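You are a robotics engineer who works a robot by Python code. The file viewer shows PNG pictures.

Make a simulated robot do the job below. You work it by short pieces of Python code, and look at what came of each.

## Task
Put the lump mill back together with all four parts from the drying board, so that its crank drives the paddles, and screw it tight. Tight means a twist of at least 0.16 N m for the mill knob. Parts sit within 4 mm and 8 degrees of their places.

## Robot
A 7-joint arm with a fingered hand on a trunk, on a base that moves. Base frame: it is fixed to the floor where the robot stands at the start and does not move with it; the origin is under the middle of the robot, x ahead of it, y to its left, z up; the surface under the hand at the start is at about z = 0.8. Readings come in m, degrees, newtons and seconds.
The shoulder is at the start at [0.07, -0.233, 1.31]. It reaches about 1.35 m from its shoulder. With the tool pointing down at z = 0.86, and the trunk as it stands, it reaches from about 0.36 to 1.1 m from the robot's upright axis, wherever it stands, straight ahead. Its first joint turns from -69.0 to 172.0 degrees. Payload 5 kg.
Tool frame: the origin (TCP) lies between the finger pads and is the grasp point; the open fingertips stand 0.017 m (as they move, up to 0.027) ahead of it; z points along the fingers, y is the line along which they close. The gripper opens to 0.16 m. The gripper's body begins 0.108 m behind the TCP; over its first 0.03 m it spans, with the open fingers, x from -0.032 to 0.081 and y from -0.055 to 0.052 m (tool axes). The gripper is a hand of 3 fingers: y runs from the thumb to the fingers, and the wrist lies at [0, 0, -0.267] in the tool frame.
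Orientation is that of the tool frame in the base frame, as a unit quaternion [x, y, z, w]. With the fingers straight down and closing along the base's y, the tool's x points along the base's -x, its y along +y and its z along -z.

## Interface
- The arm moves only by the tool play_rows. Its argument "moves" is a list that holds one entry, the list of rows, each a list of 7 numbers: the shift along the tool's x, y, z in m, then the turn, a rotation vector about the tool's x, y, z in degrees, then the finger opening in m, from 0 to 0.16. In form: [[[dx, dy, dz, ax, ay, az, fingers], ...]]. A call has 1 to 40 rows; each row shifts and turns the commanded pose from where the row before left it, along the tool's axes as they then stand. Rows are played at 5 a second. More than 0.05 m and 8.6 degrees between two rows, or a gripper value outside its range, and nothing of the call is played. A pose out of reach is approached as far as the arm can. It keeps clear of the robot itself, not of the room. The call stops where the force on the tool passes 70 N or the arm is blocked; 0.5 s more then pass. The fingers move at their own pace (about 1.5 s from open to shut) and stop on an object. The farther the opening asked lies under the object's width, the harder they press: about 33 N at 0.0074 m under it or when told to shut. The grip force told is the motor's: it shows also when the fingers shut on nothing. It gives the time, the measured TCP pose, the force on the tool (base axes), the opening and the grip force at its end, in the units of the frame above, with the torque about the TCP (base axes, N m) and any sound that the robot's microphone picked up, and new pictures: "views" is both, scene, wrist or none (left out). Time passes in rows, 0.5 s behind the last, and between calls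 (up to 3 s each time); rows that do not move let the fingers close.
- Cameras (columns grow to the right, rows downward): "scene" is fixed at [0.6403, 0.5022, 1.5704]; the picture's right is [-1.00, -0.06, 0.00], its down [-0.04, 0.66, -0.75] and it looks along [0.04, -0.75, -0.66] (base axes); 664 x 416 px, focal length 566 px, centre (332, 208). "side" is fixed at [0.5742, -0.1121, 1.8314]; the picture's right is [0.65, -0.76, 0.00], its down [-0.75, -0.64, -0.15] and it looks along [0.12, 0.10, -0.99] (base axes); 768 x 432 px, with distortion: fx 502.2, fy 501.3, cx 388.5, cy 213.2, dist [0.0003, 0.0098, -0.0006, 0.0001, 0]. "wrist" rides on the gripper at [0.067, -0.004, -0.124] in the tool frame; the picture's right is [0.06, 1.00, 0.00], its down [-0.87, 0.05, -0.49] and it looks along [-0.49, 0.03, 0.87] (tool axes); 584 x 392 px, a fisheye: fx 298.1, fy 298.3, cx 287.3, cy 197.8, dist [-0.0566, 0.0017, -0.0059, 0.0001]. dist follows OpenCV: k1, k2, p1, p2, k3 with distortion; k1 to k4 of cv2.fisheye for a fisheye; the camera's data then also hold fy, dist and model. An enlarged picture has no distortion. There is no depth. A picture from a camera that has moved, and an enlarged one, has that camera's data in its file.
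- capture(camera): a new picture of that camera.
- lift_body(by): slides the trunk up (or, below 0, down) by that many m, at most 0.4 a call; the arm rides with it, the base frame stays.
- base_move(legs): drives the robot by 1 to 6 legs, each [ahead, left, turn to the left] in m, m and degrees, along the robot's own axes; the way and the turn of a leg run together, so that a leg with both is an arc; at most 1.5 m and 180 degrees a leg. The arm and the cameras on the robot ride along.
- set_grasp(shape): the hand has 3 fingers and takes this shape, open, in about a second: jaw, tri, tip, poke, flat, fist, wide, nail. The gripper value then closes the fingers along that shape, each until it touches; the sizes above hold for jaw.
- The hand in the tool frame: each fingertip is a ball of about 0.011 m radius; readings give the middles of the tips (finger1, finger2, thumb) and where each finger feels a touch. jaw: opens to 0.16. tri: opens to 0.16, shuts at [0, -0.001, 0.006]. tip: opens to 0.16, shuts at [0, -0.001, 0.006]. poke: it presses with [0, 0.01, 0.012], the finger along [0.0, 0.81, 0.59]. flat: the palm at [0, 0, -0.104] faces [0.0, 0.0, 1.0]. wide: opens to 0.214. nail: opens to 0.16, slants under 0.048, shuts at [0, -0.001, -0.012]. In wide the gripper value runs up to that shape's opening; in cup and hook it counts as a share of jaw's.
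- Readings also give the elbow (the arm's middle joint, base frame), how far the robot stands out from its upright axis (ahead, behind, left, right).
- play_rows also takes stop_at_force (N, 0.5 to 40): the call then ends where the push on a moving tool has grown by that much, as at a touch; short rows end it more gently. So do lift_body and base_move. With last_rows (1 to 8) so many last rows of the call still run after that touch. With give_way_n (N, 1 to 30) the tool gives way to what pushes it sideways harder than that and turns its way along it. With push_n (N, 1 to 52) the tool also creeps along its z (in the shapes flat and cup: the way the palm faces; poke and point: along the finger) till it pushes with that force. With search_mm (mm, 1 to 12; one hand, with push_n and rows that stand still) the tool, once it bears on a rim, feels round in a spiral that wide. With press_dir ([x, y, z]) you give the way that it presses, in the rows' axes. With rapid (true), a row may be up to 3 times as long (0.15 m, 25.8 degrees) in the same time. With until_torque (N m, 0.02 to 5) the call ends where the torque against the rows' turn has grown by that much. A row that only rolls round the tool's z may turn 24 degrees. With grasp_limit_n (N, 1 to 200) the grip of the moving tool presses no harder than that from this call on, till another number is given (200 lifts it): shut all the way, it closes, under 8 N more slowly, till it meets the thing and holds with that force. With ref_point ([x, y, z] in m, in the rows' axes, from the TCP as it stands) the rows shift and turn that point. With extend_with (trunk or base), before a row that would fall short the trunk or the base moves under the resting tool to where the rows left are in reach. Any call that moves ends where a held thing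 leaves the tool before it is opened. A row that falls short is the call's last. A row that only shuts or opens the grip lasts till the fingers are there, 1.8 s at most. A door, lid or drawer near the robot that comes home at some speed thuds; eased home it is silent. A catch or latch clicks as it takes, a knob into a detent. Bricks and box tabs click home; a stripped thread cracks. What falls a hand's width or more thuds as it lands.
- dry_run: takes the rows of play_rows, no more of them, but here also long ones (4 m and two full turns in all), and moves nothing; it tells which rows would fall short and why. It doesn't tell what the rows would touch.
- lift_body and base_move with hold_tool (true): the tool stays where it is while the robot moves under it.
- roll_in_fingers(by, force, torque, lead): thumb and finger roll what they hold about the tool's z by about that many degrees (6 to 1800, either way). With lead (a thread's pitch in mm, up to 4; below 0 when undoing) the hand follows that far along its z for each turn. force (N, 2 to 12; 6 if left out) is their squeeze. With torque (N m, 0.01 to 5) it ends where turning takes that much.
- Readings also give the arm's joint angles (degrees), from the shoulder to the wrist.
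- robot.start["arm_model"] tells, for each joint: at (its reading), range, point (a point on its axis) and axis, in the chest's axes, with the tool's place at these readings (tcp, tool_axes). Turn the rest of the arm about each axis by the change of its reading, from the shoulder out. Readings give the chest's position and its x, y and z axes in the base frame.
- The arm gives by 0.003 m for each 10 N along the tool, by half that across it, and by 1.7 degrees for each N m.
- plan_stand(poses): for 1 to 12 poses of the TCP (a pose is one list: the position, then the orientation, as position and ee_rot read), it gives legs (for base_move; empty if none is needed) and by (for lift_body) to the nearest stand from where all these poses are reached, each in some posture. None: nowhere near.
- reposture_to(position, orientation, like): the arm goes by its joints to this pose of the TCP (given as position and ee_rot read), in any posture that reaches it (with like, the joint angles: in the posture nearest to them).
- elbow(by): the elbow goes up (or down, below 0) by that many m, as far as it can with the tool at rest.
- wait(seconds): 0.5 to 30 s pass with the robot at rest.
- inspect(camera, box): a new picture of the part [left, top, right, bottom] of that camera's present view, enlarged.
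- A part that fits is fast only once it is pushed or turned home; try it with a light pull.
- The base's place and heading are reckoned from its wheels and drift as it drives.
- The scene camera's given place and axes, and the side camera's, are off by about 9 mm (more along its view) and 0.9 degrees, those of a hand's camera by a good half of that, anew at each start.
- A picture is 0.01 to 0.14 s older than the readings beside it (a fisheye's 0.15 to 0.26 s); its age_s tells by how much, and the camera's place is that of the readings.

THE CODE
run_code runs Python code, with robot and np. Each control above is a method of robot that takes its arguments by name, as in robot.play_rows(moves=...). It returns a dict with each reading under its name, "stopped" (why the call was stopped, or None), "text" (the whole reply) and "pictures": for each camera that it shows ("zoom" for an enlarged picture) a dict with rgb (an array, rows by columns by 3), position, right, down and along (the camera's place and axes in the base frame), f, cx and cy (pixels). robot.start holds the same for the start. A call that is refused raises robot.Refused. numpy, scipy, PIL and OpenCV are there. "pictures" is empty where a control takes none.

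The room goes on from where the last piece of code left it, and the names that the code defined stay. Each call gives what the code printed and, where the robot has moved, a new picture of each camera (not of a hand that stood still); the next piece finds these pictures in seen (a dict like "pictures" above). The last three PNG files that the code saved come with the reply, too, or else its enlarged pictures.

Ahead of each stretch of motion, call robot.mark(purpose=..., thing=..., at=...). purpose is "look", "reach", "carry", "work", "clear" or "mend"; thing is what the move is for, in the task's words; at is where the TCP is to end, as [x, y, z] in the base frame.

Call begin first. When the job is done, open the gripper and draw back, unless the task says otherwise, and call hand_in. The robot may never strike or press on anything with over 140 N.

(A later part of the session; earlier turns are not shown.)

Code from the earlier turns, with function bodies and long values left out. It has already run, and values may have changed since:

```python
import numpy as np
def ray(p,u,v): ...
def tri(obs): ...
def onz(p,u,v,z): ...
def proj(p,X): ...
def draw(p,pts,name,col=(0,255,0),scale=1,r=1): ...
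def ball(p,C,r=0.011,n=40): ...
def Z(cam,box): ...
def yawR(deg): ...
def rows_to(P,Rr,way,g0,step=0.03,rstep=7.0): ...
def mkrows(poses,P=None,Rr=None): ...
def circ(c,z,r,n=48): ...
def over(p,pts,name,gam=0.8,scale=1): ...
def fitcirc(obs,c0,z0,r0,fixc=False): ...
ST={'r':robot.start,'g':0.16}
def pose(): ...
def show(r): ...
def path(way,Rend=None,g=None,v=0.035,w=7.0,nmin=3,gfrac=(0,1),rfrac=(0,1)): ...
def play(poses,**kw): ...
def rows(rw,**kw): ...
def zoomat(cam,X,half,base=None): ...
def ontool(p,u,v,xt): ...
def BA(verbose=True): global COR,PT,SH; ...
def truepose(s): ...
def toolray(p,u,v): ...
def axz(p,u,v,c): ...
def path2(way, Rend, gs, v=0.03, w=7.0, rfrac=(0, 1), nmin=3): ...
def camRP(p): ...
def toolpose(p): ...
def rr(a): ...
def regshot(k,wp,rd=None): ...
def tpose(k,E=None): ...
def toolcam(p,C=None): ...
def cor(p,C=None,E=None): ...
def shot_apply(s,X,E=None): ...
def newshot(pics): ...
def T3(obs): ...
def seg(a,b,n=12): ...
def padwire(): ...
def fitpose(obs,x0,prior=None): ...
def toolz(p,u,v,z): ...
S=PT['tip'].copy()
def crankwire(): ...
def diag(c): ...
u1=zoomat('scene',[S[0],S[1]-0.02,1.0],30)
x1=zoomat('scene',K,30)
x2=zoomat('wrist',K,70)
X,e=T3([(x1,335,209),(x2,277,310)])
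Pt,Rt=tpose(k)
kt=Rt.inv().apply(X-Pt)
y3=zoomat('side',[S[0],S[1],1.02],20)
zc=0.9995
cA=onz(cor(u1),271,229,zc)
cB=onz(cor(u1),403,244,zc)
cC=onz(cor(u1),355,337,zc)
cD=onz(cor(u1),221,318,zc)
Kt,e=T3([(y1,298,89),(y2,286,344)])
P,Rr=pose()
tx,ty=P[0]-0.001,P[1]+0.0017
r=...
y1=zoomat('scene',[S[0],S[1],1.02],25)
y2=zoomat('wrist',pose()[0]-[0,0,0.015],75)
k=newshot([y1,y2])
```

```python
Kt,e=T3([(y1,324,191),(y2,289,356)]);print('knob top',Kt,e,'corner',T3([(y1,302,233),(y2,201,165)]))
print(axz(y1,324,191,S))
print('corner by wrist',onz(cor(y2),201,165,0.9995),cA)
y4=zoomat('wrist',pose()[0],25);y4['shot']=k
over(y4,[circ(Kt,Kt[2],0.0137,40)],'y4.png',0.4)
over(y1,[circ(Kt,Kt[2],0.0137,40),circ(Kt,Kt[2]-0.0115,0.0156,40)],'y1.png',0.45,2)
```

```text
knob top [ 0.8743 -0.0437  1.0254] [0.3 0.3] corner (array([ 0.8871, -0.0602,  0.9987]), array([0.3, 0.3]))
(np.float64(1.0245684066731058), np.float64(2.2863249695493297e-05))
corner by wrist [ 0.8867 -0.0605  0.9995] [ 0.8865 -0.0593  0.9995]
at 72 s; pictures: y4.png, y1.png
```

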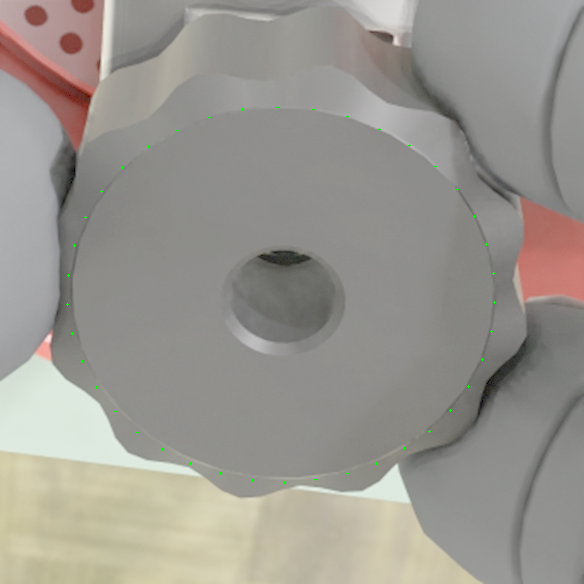

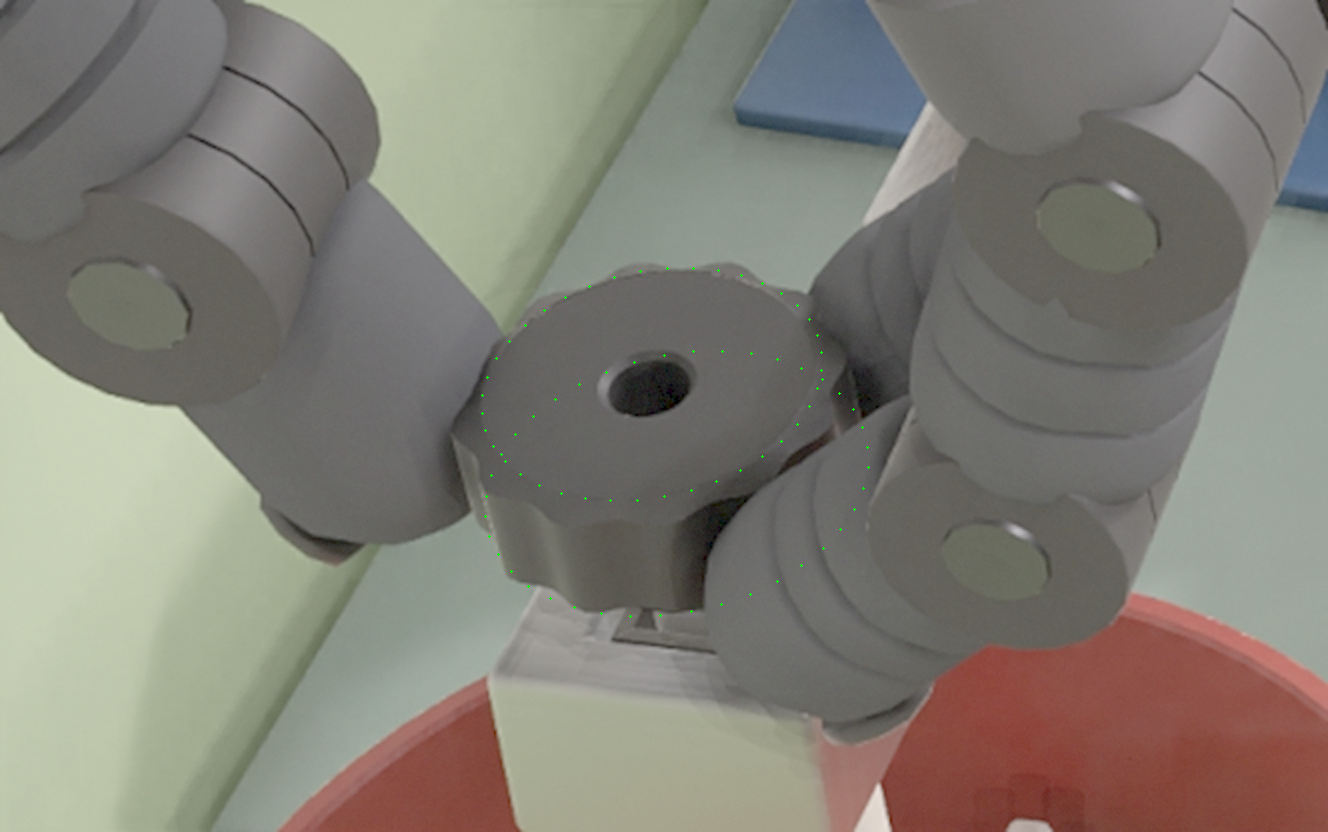

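```python
robot.mark(purpose='work',thing='mill knob',at=[0.8746,-0.0427,1.019])
r=rows([[-0.0006,0,0,0,0,0,0],[0,0,0,0,0,0,0],[0,0,0,0,0,0,0]],push_n=2.5)
r=robot.roll_in_fingers(by=360,lead=1.0,torque=0.2);ST['r']=r;print(r['text'])
y1=zoomat('scene',[S[0],S[1],1.02],25);y2=zoomat('wrist',pose()[0]-[0,0,0.015],75)
k=newshot([y1,y2])
```

```text
t 72.3 stopped None pos [0.8746, -0.0433, 1.0231] rot(yaw90 rel) [ 0.16 -0.16 -4.13] F [-0.3, 2.7, 2.6] T [0.05, 0.04, -0.04] w 0.0224 gf 11.7
  tips [[0.0153, 0.0195, 0.0052], [-0.0155, 0.0218, 0.0061], [0.0002, -0.0227, 0.0034]] j [113.0, 15.1, -121.0, 83.3, -67.7, 24.6, -18.8] elbow [0.587, -0.3478, 1.5079]
   {'mean force': [-0.07, 3.66, 2.41], 'touch': [[0.0112, 0.0128, 0.0061], [-0.0107, 0.0148, 0.0053], [-0.0023, -0.0136, 0.0036]], "joints allow a turn about the tool's z of": [190.0, -160.0]}
clock: 99.0
position: [0.8731, -0.0404, 1.0219]
ee_rot: [-0.682, 0.731, 0.002, -0.001]
force: [0.4, -0.9, 0.5]
mean force: [0.03, 0.17, -0.43]
wrist_torque: [0.02, 0.03, 0.01]
grip_width: 0.0316
grip_force: 0.0
shape: tip
fingertips: [[0.0153, 0.0257, 0.0066], [-0.0151, 0.0274, 0.0078], [-0.0001, -0.0278, 0.0046]]
joint angles: [108.3, 16.9, -112.5, 81.8, -75.7, 19.6, -22.1]
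elbow: [0.5941, -0.367, 1.4705]
trunk travel left (down, up): [-0.701, 0.239]
robot x, y, heading: [-0.0035, -0.0034, -0.1]
stands out: [0.954, 0.28, 0.28, 0.462]
chest position: [0.0061, -0.0031, 1.3096]
chest axes: [[1.0, 0.0, -0.0055], [0.0, 1.0, 0.0025], [0.0055, -0.0025, 1.0]]
fingers rolled: 360.0
strokes: 4
at 99 s; pictures: scene, wrist, side, 208_zoom.png, 210_zoom.png
```

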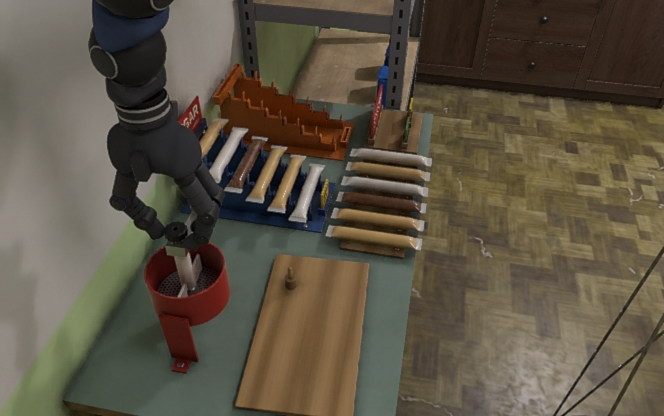

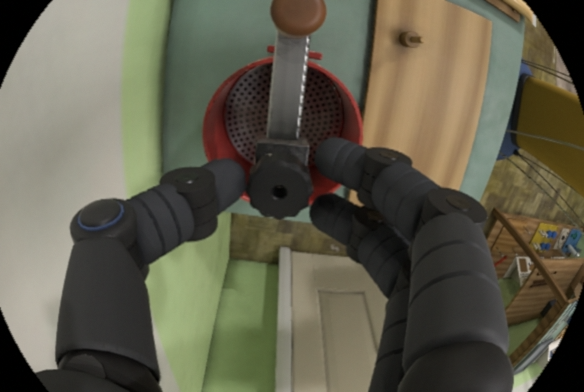

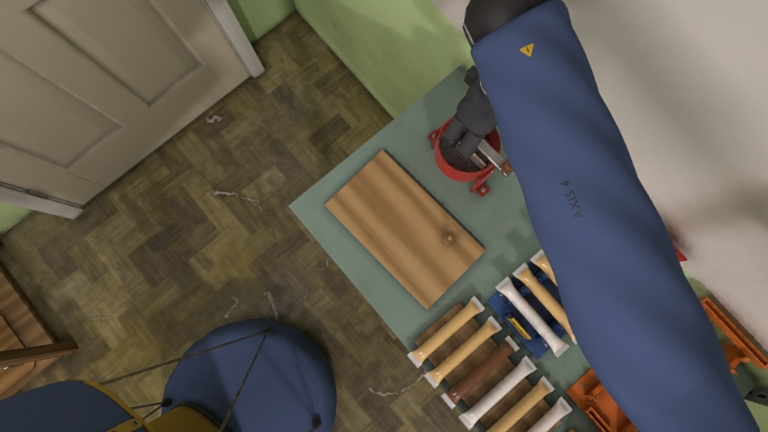

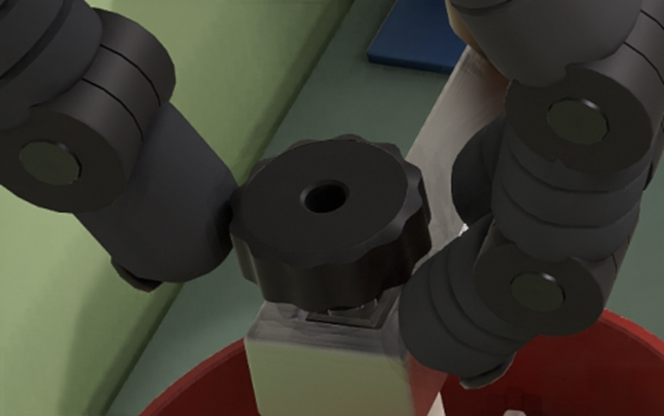

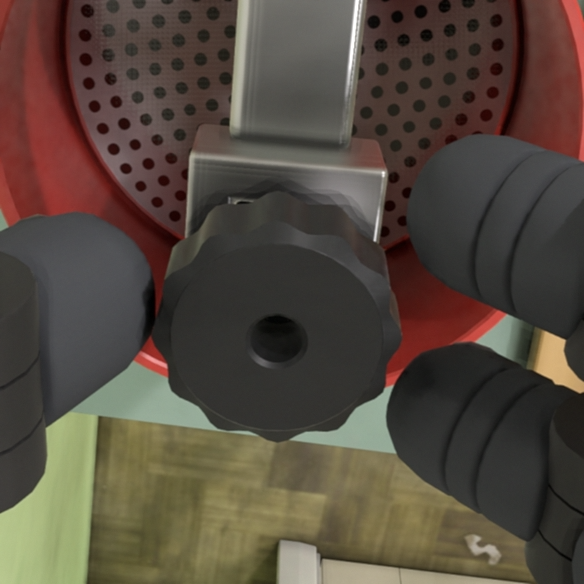

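```python
z,e=axz(y1,325,196,S);print('knob top z',z,e)
Kt,e=T3([(y1,325,196),(y2,277,342)]);Pt,Rt=tpose(k);print(Kt,e,Pt,Rt.inv().apply(Kt-Pt),toolz(y2,277,342,Pt[2]-z))
print(r.keys())
```

```text
knob top z 1.0234285900534985 1.707522905451793e-05
[ 0.8742 -0.0427  1.0252] [0. 0.] [ 0.8737 -0.0413  1.0224] [ 0.0014 -0.0007 -0.0028] [ 0.0004 -0.0007 -0.001 ]
dict_keys(['stopped', 'text', 'clock', 'position', 'ee_rot', 'force', 'mean force', 'wrist_torque', 'grip_width', 'grip_force', 'shape', 'fingertips', 'joint angles', 'elbow', 'trunk travel left (down, up)', 'robot x, y, heading', 'stands out', 'chest position', 'chest axes', 'fingers rolled', 'strokes', 'pictures'])
at 99 s; pictures: none, as the robot has not moved
```

```python
r=robot.roll_in_fingers(by=1620,lead=1.0,torque=0.22);ST['r']=r;ST['g']=r['grip_width'];print(r['text'])
y1=zoomat('scene',[S[0],S[1],1.02],25);y2=zoomat('wrist',pose()[0]-[0,0,0.015],75)
k=newshot([y1,y2])
```

```text
clock: 159.9
position: [0.873, -0.0396, 1.0173]
ee_rot: [0.669, 0.743, 0.002, -0.006]
force: [-0.5, 0.4, 0.2]
mean force: [-0.15, 0.28, -0.57]
wrist_torque: [0.03, 0.04, 0.01]
grip_width: 0.0283
grip_force: 0.0
shape: tip
fingertips: [[0.0151, 0.0252, 0.006], [-0.015, 0.0257, 0.0057], [0.0005, -0.0273, 0.0051]]
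joint angles: [102.3, 18.7, -102.0, 80.2, -83.7, 13.2, 145.0]
elbow: [0.6052, -0.3776, 1.4164]
trunk travel left (down, up): [-0.701, 0.239]
robot x, y, heading: [-0.0035, -0.0034, -0.1]
stands out: [0.949, 0.28, 0.28, 0.473]
chest position: [0.0067, -0.0045, 1.3076]
chest axes: [[1.0, 0.0, -0.0055], [0.0, 1.0, 0.0026], [0.0055, -0.0026, 1.0]]
fingers rolled: 1070.0
strokes: 7
at 160 s; pictures: scene, wrist, side, 214_zoom.png, 216_zoom.png
```

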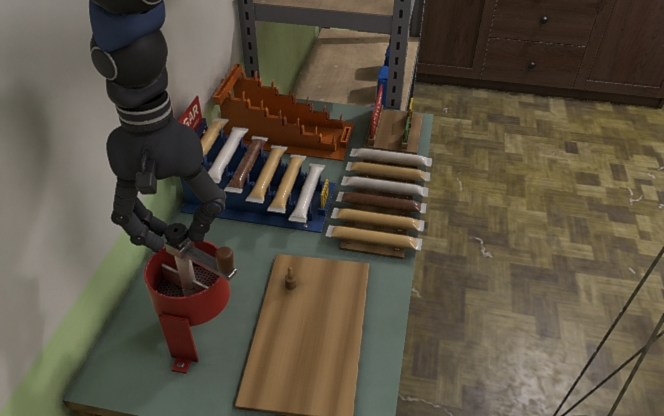

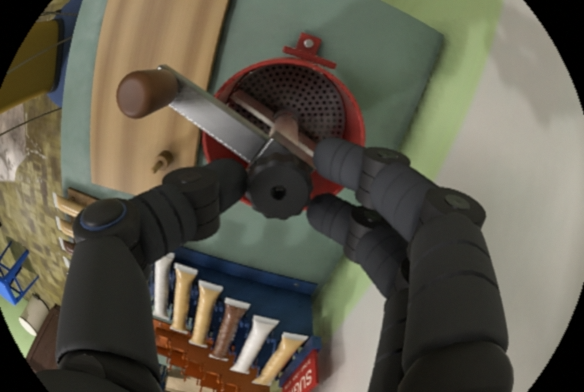

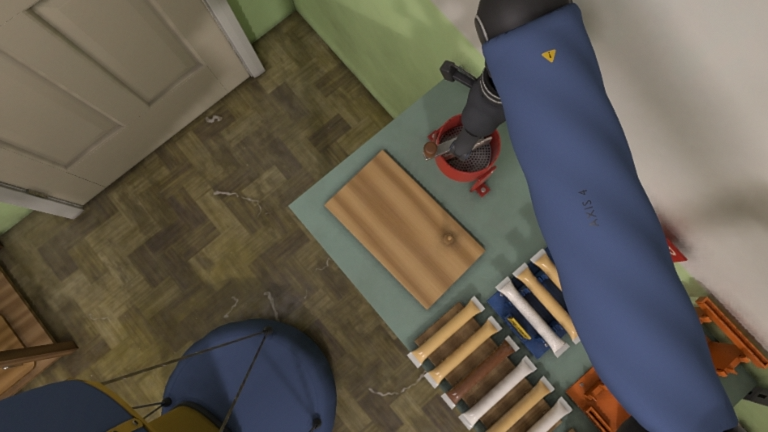

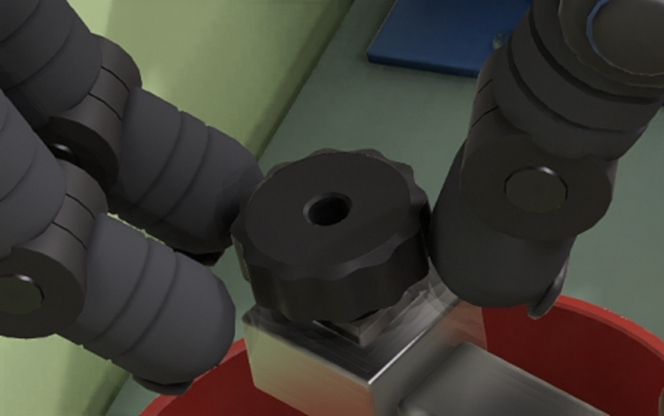

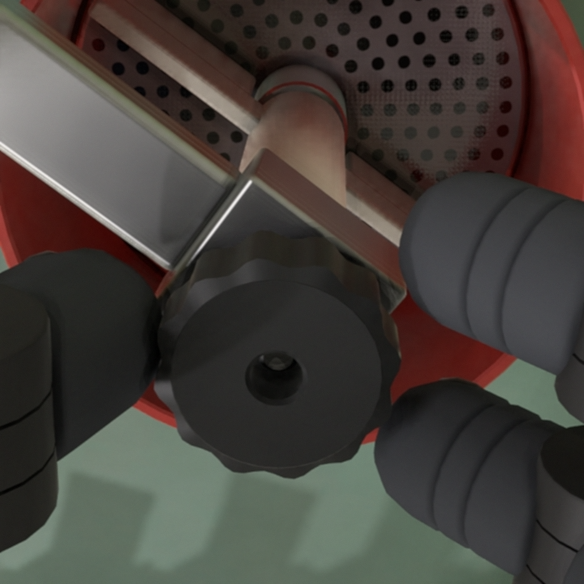

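```python
print({a:b for a,b in r.items() if a not in ('pictures','text')})
z,e=axz(y1,328,209,S);print('knob top z',z,e)
Kt,e=T3([(y1,328,209),(y2,276,378)]);Pt,Rt=tpose(k);print(Kt,e,Pt,Rt.inv().apply(Kt-Pt),toolz(y2,276,378,Pt[2]-z))
print(np.degrees(Rt.as_rotvec()),Rt.apply([0,0,1]),Rt.apply([1,0,0]))
y5=zoomat('scene',[S[0],S[1],1.005],17)
over(y5,[circ(S,z,0.0137,40)],'y5.png',0.45,2)
y6=zoomat('wrist',[S[0],S[1],1.005],35);y6['shot']=k
over(y6,[circ(S,z,0.0137,40)],'y6.png',0.45)
```

```text
{'stopped': None, 'clock': 159.9, 'position': [0.873, -0.0396, 1.0173], 'ee_rot': [0.669, 0.743, 0.002, -0.006], 'force': [-0.5, 0.4, 0.2], 'mean force': [-0.15, 0.28, -0.57], 'wrist_torque': [0.03, 0.04, 0.01], 'grip_width': 0.0283, 'grip_force': 0.0, 'shape': 'tip', 'fingertips': [[0.0151, 0.0252, 0.006], [-0.015, 0.0257, 0.0057], [0.0005, -0.0273, 0.0051]], 'joint angles': [102.3, 18.7, -102.0, 80.2, -83.7, 13.2, 145.0], 'elbow': [0.6052, -0.3776, 1.4164], 'trunk travel left (down, up)': [-0.701, 0.239], 'robot x, y, heading': [-0.0035, -0.0034, -0.1], 'stands out': [0.949, 0.28, 0.28, 0.473], 'chest position': [0.0067, -0.0045, 1.3076], 'chest axes': [[1.0, 0.0, -0.0055], [0.0, 1.0, 0.0026], [0.0055, -0.0026, 1.0]], 'fingers rolled': 1070.0, 'strokes': 7}
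knob top z 1.020433308944824 5.943276121384454e-05
[ 0.8713 -0.0358  1.0291] [0.1 0.1] [ 0.8727 -0.0414  1.0179] [ 0.0058 -0.0009 -0.0112] [ 0.0012 -0.0009 -0.0026]
[-119.9323 -133.2527   -0.2644] [-0.0074  0.0106 -0.9999] [-0.1049  0.9944  0.0114]
at 160 s; pictures: y5.png, y6.png
```

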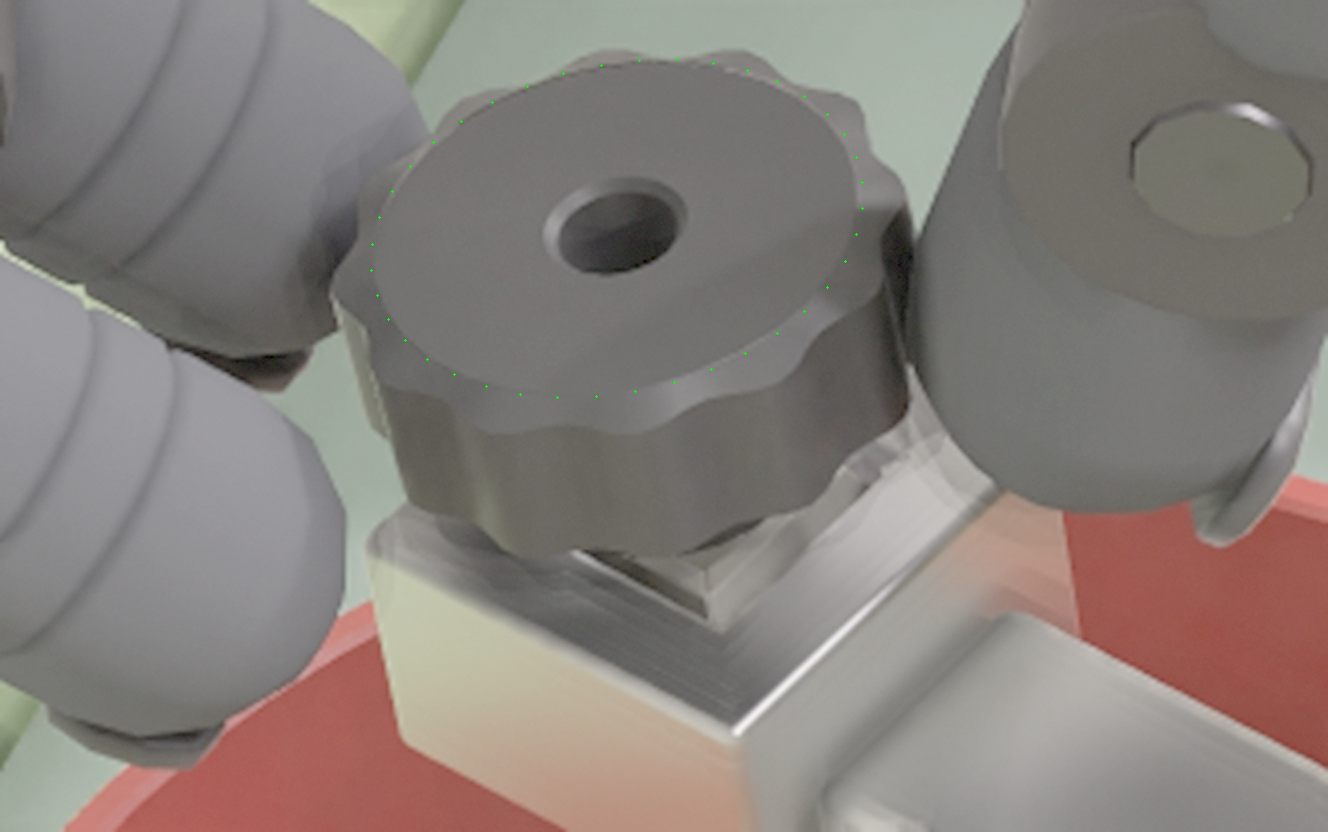

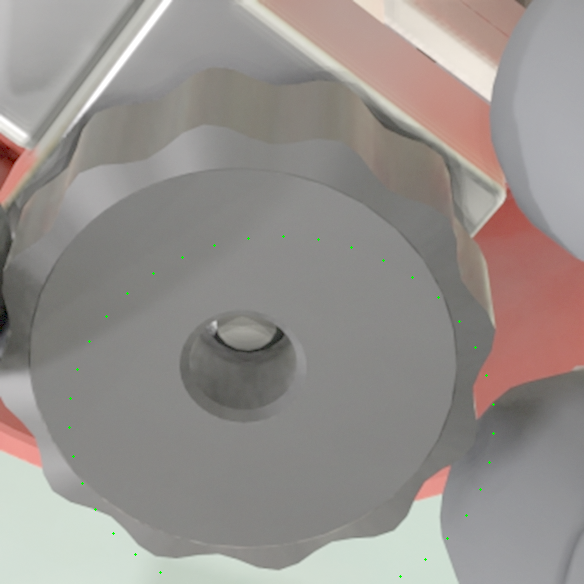

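```python
r=rows([[0.0004,-0.0004,-0.002,0,0,0,0.032]])
r=robot.roll_in_fingers(by=720,lead=1.0,torque=0.22);ST['r']=r;ST['g']=r['grip_width'];print(r['text'])
print({a:b for a,b in r.items() if a not in robot.start})
y1=zoomat('scene',[S[0],S[1],1.02],25);y2=zoomat('wrist',pose()[0]-[0,0,0.015],75)
k=newshot([y1,y2])
```

```text
t 160.5 stopped None pos [0.872, -0.0424, 1.0187] rot(yaw90 rel) [  -0.49    0.99 -174.08] F [-0.8, -0.5, 0.4] T [0.0, 0.01, 0.03] w 0.0298 gf 0.1
  tips [[0.0144, 0.026, 0.0058], [-0.0146, 0.0263, 0.0079], [0.0004, -0.0285, 0.0043]] j [103.4, 18.5, -103.9, 80.6, -82.3, 14.4, 145.5] elbow [0.5986, -0.378, 1.4237]
   {"joints allow a turn about the tool's z of": [20.0, -330.0]}
clock: 182.9
position: [0.8723, -0.0427, 1.02]
ee_rot: [-0.657, 0.754, 0.008, 0.003]
force: [0.1, -1.6, 1.4]
mean force: [-0.19, -0.27, -0.33]
wrist_torque: [-0.02, 0.0, 0.02]
grip_width: 0.0269
grip_force: 0.0
shape: tip
fingertips: [[0.0146, 0.0237, 0.0061], [-0.0148, 0.0243, 0.0074], [-0.0003, -0.026, 0.0055]]
joint angles: [109.9, 16.9, -115.3, 82.6, -72.6, 21.6, -17.3]
elbow: [0.5876, -0.3631, 1.4777]
trunk travel left (down, up): [-0.698, 0.242]
robot x, y, heading: [-0.0035, -0.0034, -0.1]
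stands out: [0.953, 0.28, 0.28, 0.464]
chest position: [0.0066, -0.0044, 1.3079]
chest axes: [[1.0, 0.0, -0.0055], [0.0, 1.0, 0.0025], [0.0055, -0.0025, 1.0]]
fingers rolled: 74.0
strokes: 2
stopped: the twist at the wrist rose to the torque asked for
{'mean force': [-0.19, -0.27, -0.33], 'fingers rolled': 74.0, 'strokes': 2}
at 183 s; pictures: scene, wrist, side, 225_zoom.png, 227_zoom.png
```

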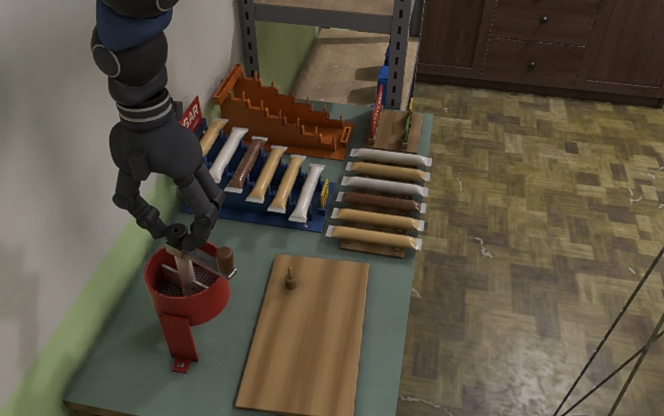

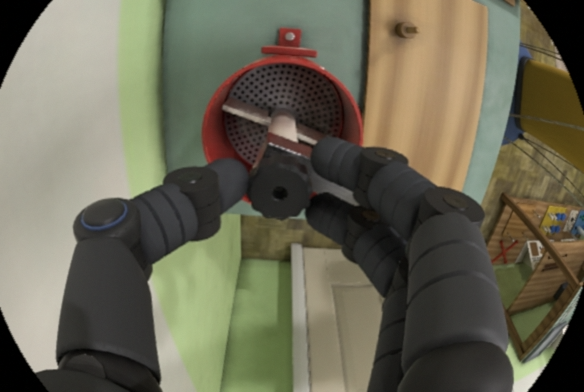

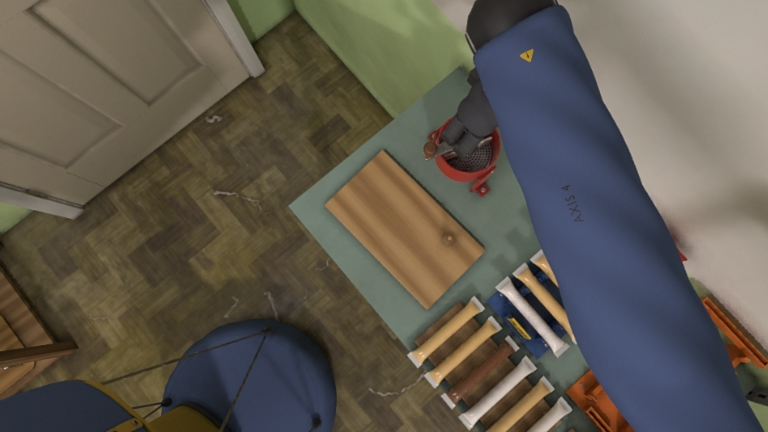

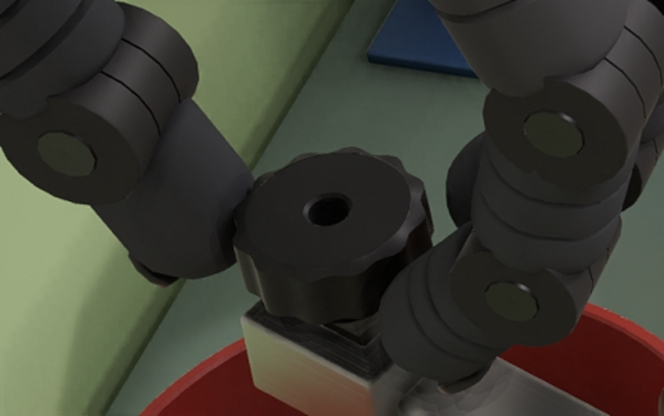

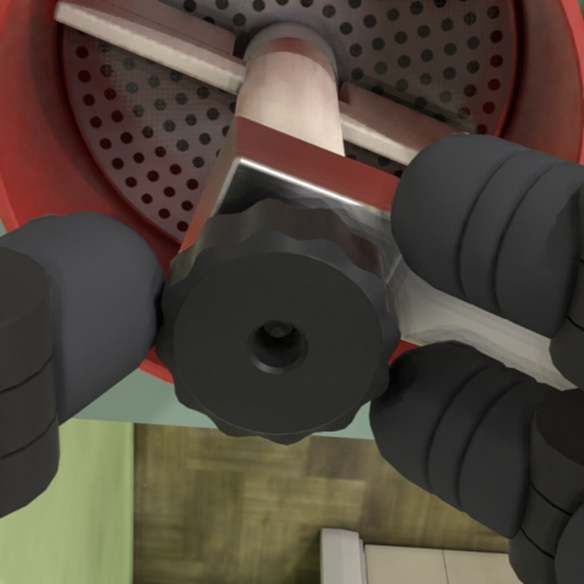

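```python
yb=zoomat('scene',[S[0],S[1],1.012],17)
r=rows([[0,0,0,0,0,0,0.0]]*3,grasp_limit_n=14);t0=r['wrist_torque'];R_a=pose()[1]
r=rows([[0,0,0,0,0,0.8,0.0]]*25,until_torque=0.22);print(r['text'])
print('turned',np.degrees((R_a.inv()*pose()[1]).as_rotvec()))
r=robot.wait(seconds=0.5);ST['r']=r;print(r['wrist_torque'],r.get('mean force'))
yc=zoomat('scene',[S[0],S[1],1.012],17)
```

```text
t 184.2 stopped None pos [0.8721, -0.0432, 1.0188] rot(yaw90 rel) [ 0.81  0.49 -7.87] F [1.5, -0.4, 0.1] T [0.01, 0.0, 0.01] w 0.0211 gf 10.7
  tips [[0.0155, 0.0172, 0.0057], [-0.0145, 0.02, 0.0066], [0.0, -0.0236, 0.0053]] j [109.9, 16.9, -115.3, 82.6, -72.6, 21.6, -17.3] elbow [0.5876, -0.3631, 1.4777]
   {'mean force': [0.3, 0.11, -0.01], 'touch': [[0.0091, 0.0105, 0.0064], [-0.0092, 0.0139, 0.0061], [-0.0005, -0.014, 0.005]], "joints allow a turn about the tool's z of": [190.0, -170.0]}
t 187.7 stopped stopped in row 9: the torque grew by the amount asked; the commanded pose is now the measured one pos [0.8722, -0.0431, 1.0186] rot(yaw90 rel) [  0.73   0.57 -13.81] F [0.2, -1.4, 0.5] T [-0.01, 0.03, 0.15] w 0.0197 gf 13.6
  tips [[0.0151, 0.0161, 0.0061], [-0.0146, 0.0189, 0.0053], [0.0002, -0.0224, 0.0048]] j [111.4, 16.1, -118.2, 83.0, -70.0, 23.4, -10.4] elbow [0.5873, -0.356, 1.491]
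   {'touch': [[0.0091, 0.0108, 0.0062], [-0.0098, 0.0133, 0.0054], [0.0, -0.014, 0.0049]], "joints allow a turn about the tool's z of": [180.0, -170.0], 'stopped in row 9': 'the torque grew by the amount asked; the commanded pose is now the measured one'}
clock: 187.7
position: [0.8722, -0.0431, 1.0186]
ee_rot: [-0.617, 0.787, 0.008, 0.001]
force: [0.2, -1.4, 0.5]
wrist_torque: [-0.01, 0.03, 0.15]
grip_width: 0.0197
grip_force: 13.6
shape: tip
fingertips: [[0.0151, 0.0161, 0.0061], [-0.0146, 0.0189, 0.0053], [0.0002, -0.0224, 0.0048]]
touch: [[0.0091, 0.0108, 0.0062], [-0.0098, 0.0133, 0.0054], [0.0, -0.014, 0.0049]]
joint angles: [111.4, 16.1, -118.2, 83.0, -70.0, 23.4, -10.4]
elbow: [0.5873, -0.356, 1.491]
joints allow a turn about the tool's z of: [180.0, -170.0]
trunk travel left (down, up): [-0.698, 0.242]
robot x, y, heading: [-0.0035, -0.0034, -0.1]
stands out: [0.952, 0.28, 0.28, 0.458]
chest position: [0.0064, -0.0044, 1.3075]
chest axes: [[1.0, 0.0001, -0.0053], [-0.0001, 1.0, 0.0025], [0.0053, -0.0025, 1.0]]
stopped in row 9: the torque grew by the amount asked; the commanded pose is now the measured one
turned [-0.0359  0.0573  5.9431]
[0.02, 0.0, 0.17] [-0.17, -0.74, 1.41]
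at 188 s; pictures: scene, wrist, side, 230_zoom.png, 235_zoom.png
```

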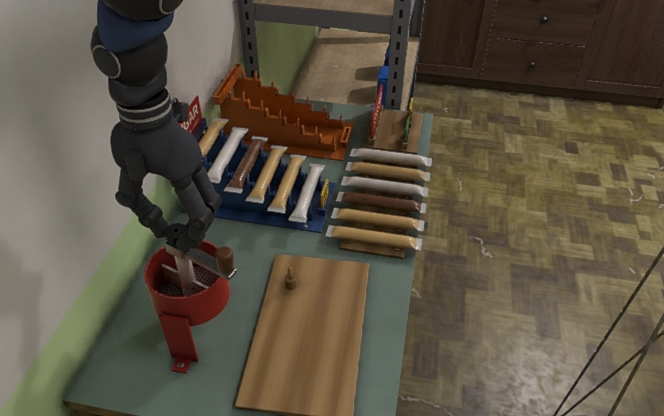

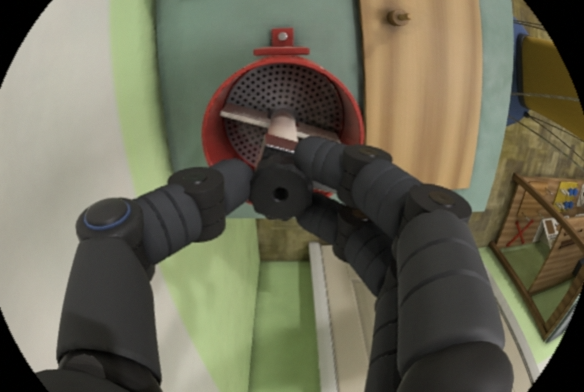

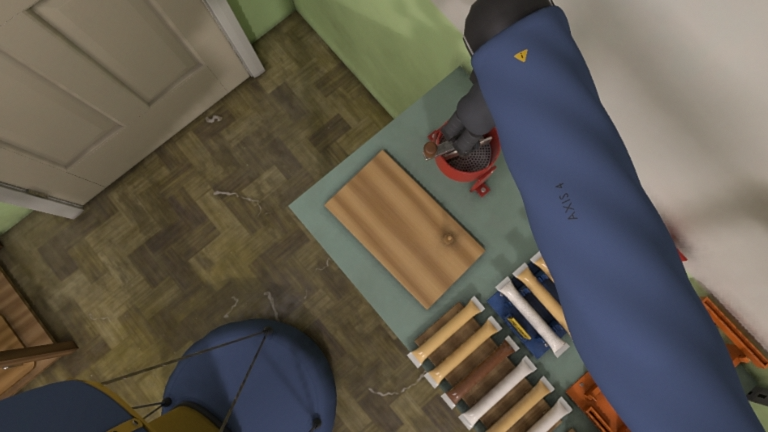

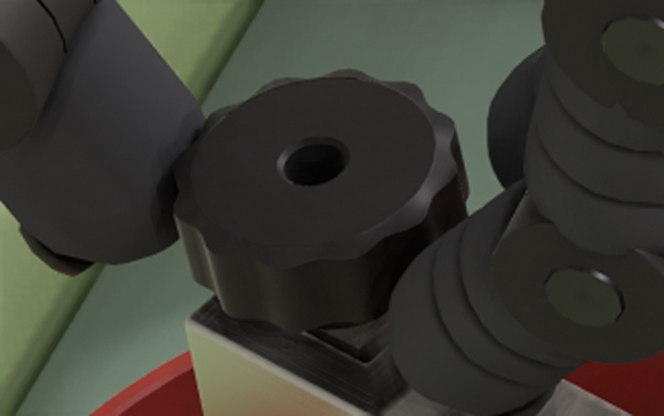

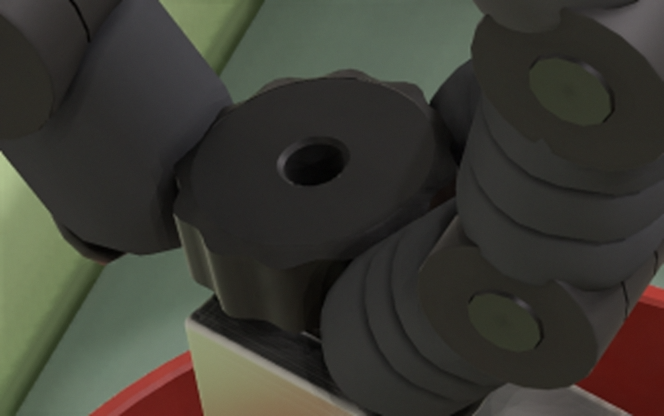

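```python
r=rows([[0,0,0,0,0,0.6,0.0]]*4+[[0,0,0,0,0,0,0.0]]*2);print(r['text'].split('\n')[3:6])
r=robot.wait(seconds=0.5);ST['r']=r;print(r['wrist_torque'],r.get('mean force'),[l for l in r['text'].split('\n') if 'sound' in l or 'crack' in l])
yd=zoomat('scene',[S[0],S[1],1.012],17)
```

```text
t 189.5 stopped None pos [0.8721, -0.0432, 1.0186] rot(yaw90 rel) [  0.57   0.24 -16.01] F [-1.4, 0.2, 0.2] T [0.01, 0.04, 0.23] w 0.0197 gf 13.8
  tips [[0.0151, 0.0161, 0.0061], [-0.0146, 0.0189, 0.0053], [0.0002, -0.0224, 0.0048]] j [111.3, 16.2, -117.9, 83.1, -70.4, 22.9, -8.2] elbow [0.5903, -0.3569, 1.4921]
   {'mean force': [-0.76, -0.89, 1.81], 'touch': [[0.0092, 0.0107, 0.006], [-0.0101, 0.0132, 0.0065], [0.0013, -0.0138, 0.0048]], "joints allow a turn about the tool's z of": [180.0, -180.0]}
['force: [-1.4, 0.2, 0.2]', 'mean force: [-0.76, -0.89, 1.81]', 'wrist_torque: [0.01, 0.04, 0.23]']
[-0.01, 0.06, 0.27] [-0.54, -0.51, 2.02] []
at 190 s; pictures: scene, wrist, side, 240_zoom.png
```

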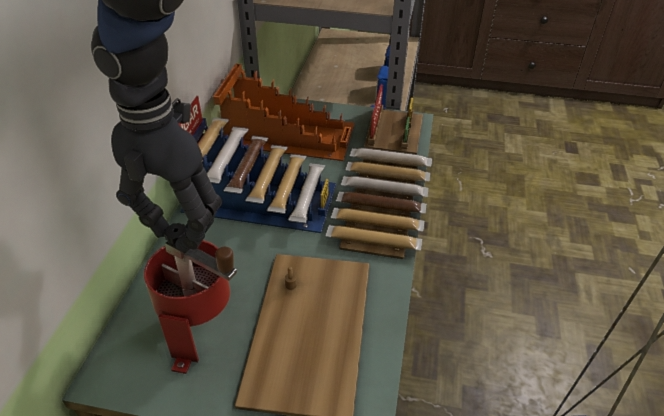

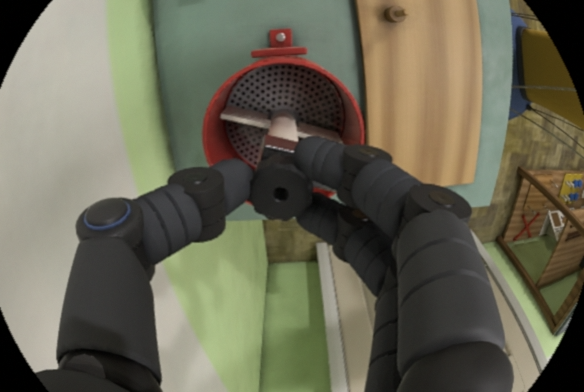

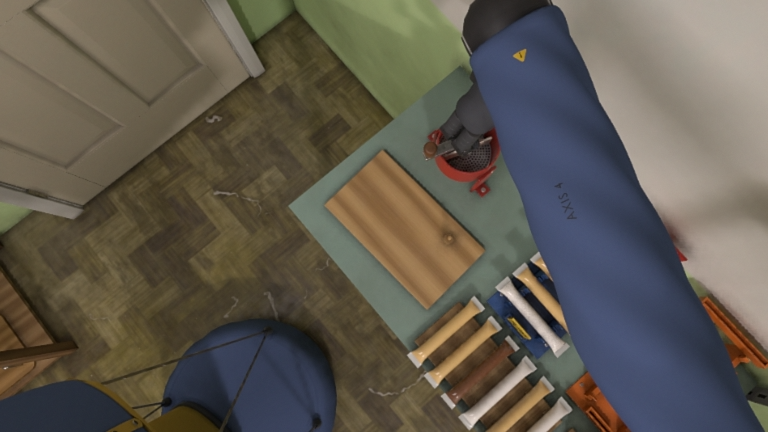

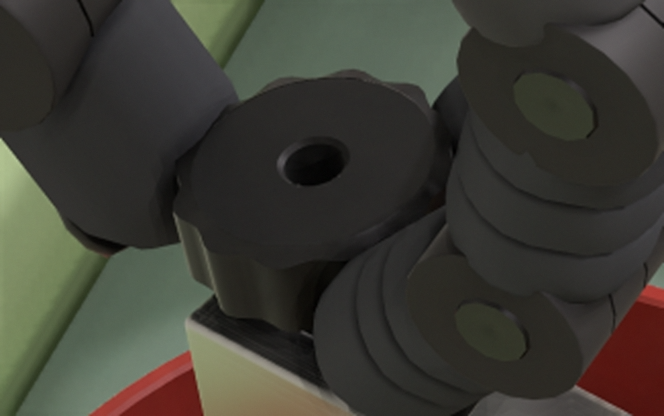

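```python
P,Rr=pose()
robot.mark(purpose='clear',thing='mill knob',at=[0.72,-0.19,1.17])
first=[(P,Rr,0.028),(P+[0,0,0.001],Rr,0.036),(P+[0,0,0.008],Rr,0.038),(P+[0,0,0.025],Rr,0.04),(P+[0,0,0.05],Rr,0.045)]
sv=ST['r'];ST['r']=dict(sv,position=list(first[-1][0]))
rest=path2([P+[-0.015,-0.015,0.09],[0.79,-0.125,1.155],[0.72,-0.19,1.17]],Rr,[0.045,0.07,0.13,0.16],v=0.035)
ST['r']=sv
r=play(first+rest)
fa=zoomat('scene',[S[0]-0.015,S[1],0.96],50);fb=zoomat('side',[S[0]-0.015,S[1],0.96],42)
fc=zoomat('scene',[S[0],S[1],1.0],22)
```

```text
t 194.1 stopped None pos [0.7196, -0.1905, 1.1696] rot(yaw90 rel) [  0.65  -0.   -16.26] F [-0.7, 0.3, 0.5] T [0.02, 0.04, -0.04] w 0.1593 gf 0.0
  tips [[0.0146, 0.0915, 0.0059], [-0.0149, 0.091, 0.0057], [0.0002, -0.0898, 0.0059]] j [131.8, 34.0, -122.3, 109.5, -71.9, 29.4, -3.1] elbow [0.4446, -0.5175, 1.6181]
   {"joints allow a turn about the tool's z of": [170.0, -170.0]}
at 194 s; pictures: scene, wrist, side, 244_zoom.png, 246_zoom.png, 248_zoom.png
```

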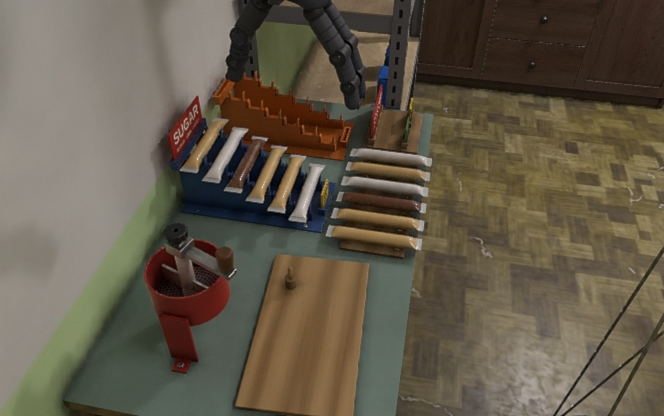

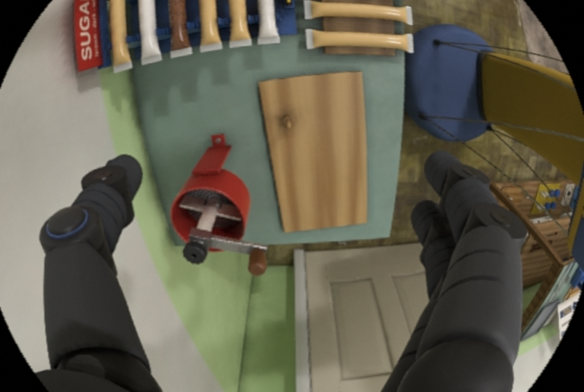

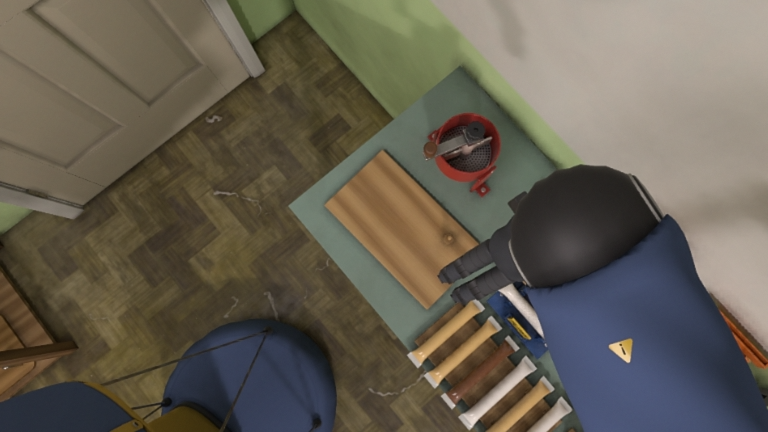

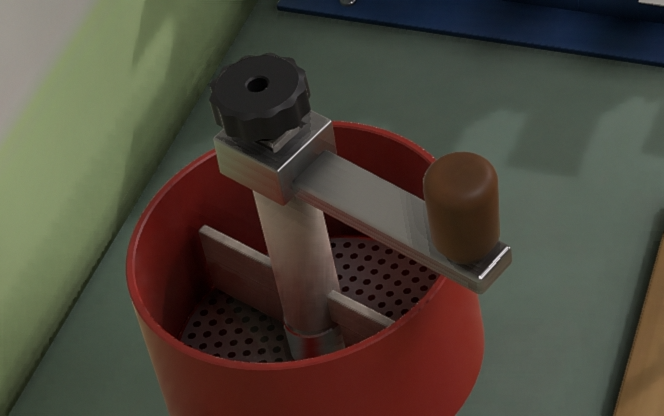

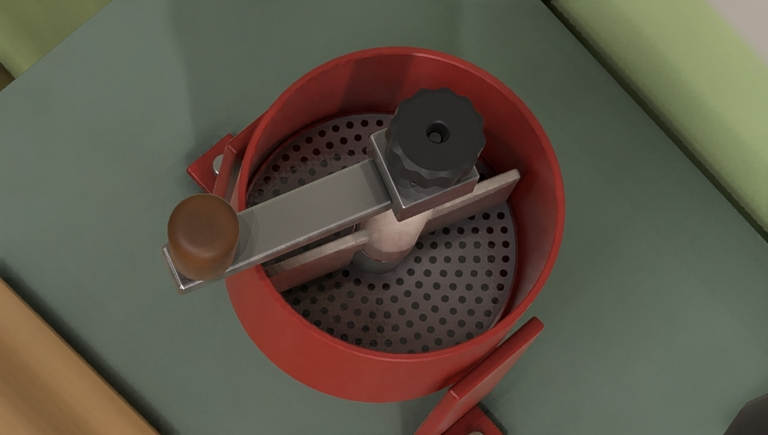

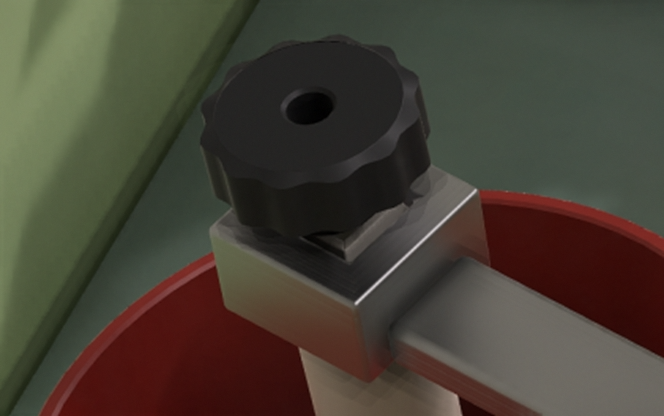

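```python
print('knob top',T3([(fc,309,105),(fb,437,132)]),'axis',S)
print('handle top',T3([(fa,461,174),(fb,203,224)]),'expected z about',0.9995+0.027)
print('crank corner',T3([(fc,356,304),(fb,372,134)]),T3([(fc,478,189),(fb,404,207)]))
print('blade top',T3([(fa,203,229),(fb,518,174)]))
```

```text
knob top (array([ 0.8747, -0.0442,  1.0207]), array([0.2, 0.2])) axis [ 0.8749 -0.0445  1.0132]
handle top (array([ 0.8004, -0.0063,  1.0217]), array([0.3, 0.3])) expected z about 1.0265
crank corner (array([ 0.8678, -0.0262,  0.9983]), array([0.3, 0.3])) (array([ 0.8553, -0.0504,  0.9982]), array([0.2, 0.2]))
blade top (array([ 0.9189, -0.0681,  0.9202]), array([0.2, 0.2]))
at 194 s; pictures: none, as the robot has not moved
```

Request:
hand_in()

```text
Handed in.
```

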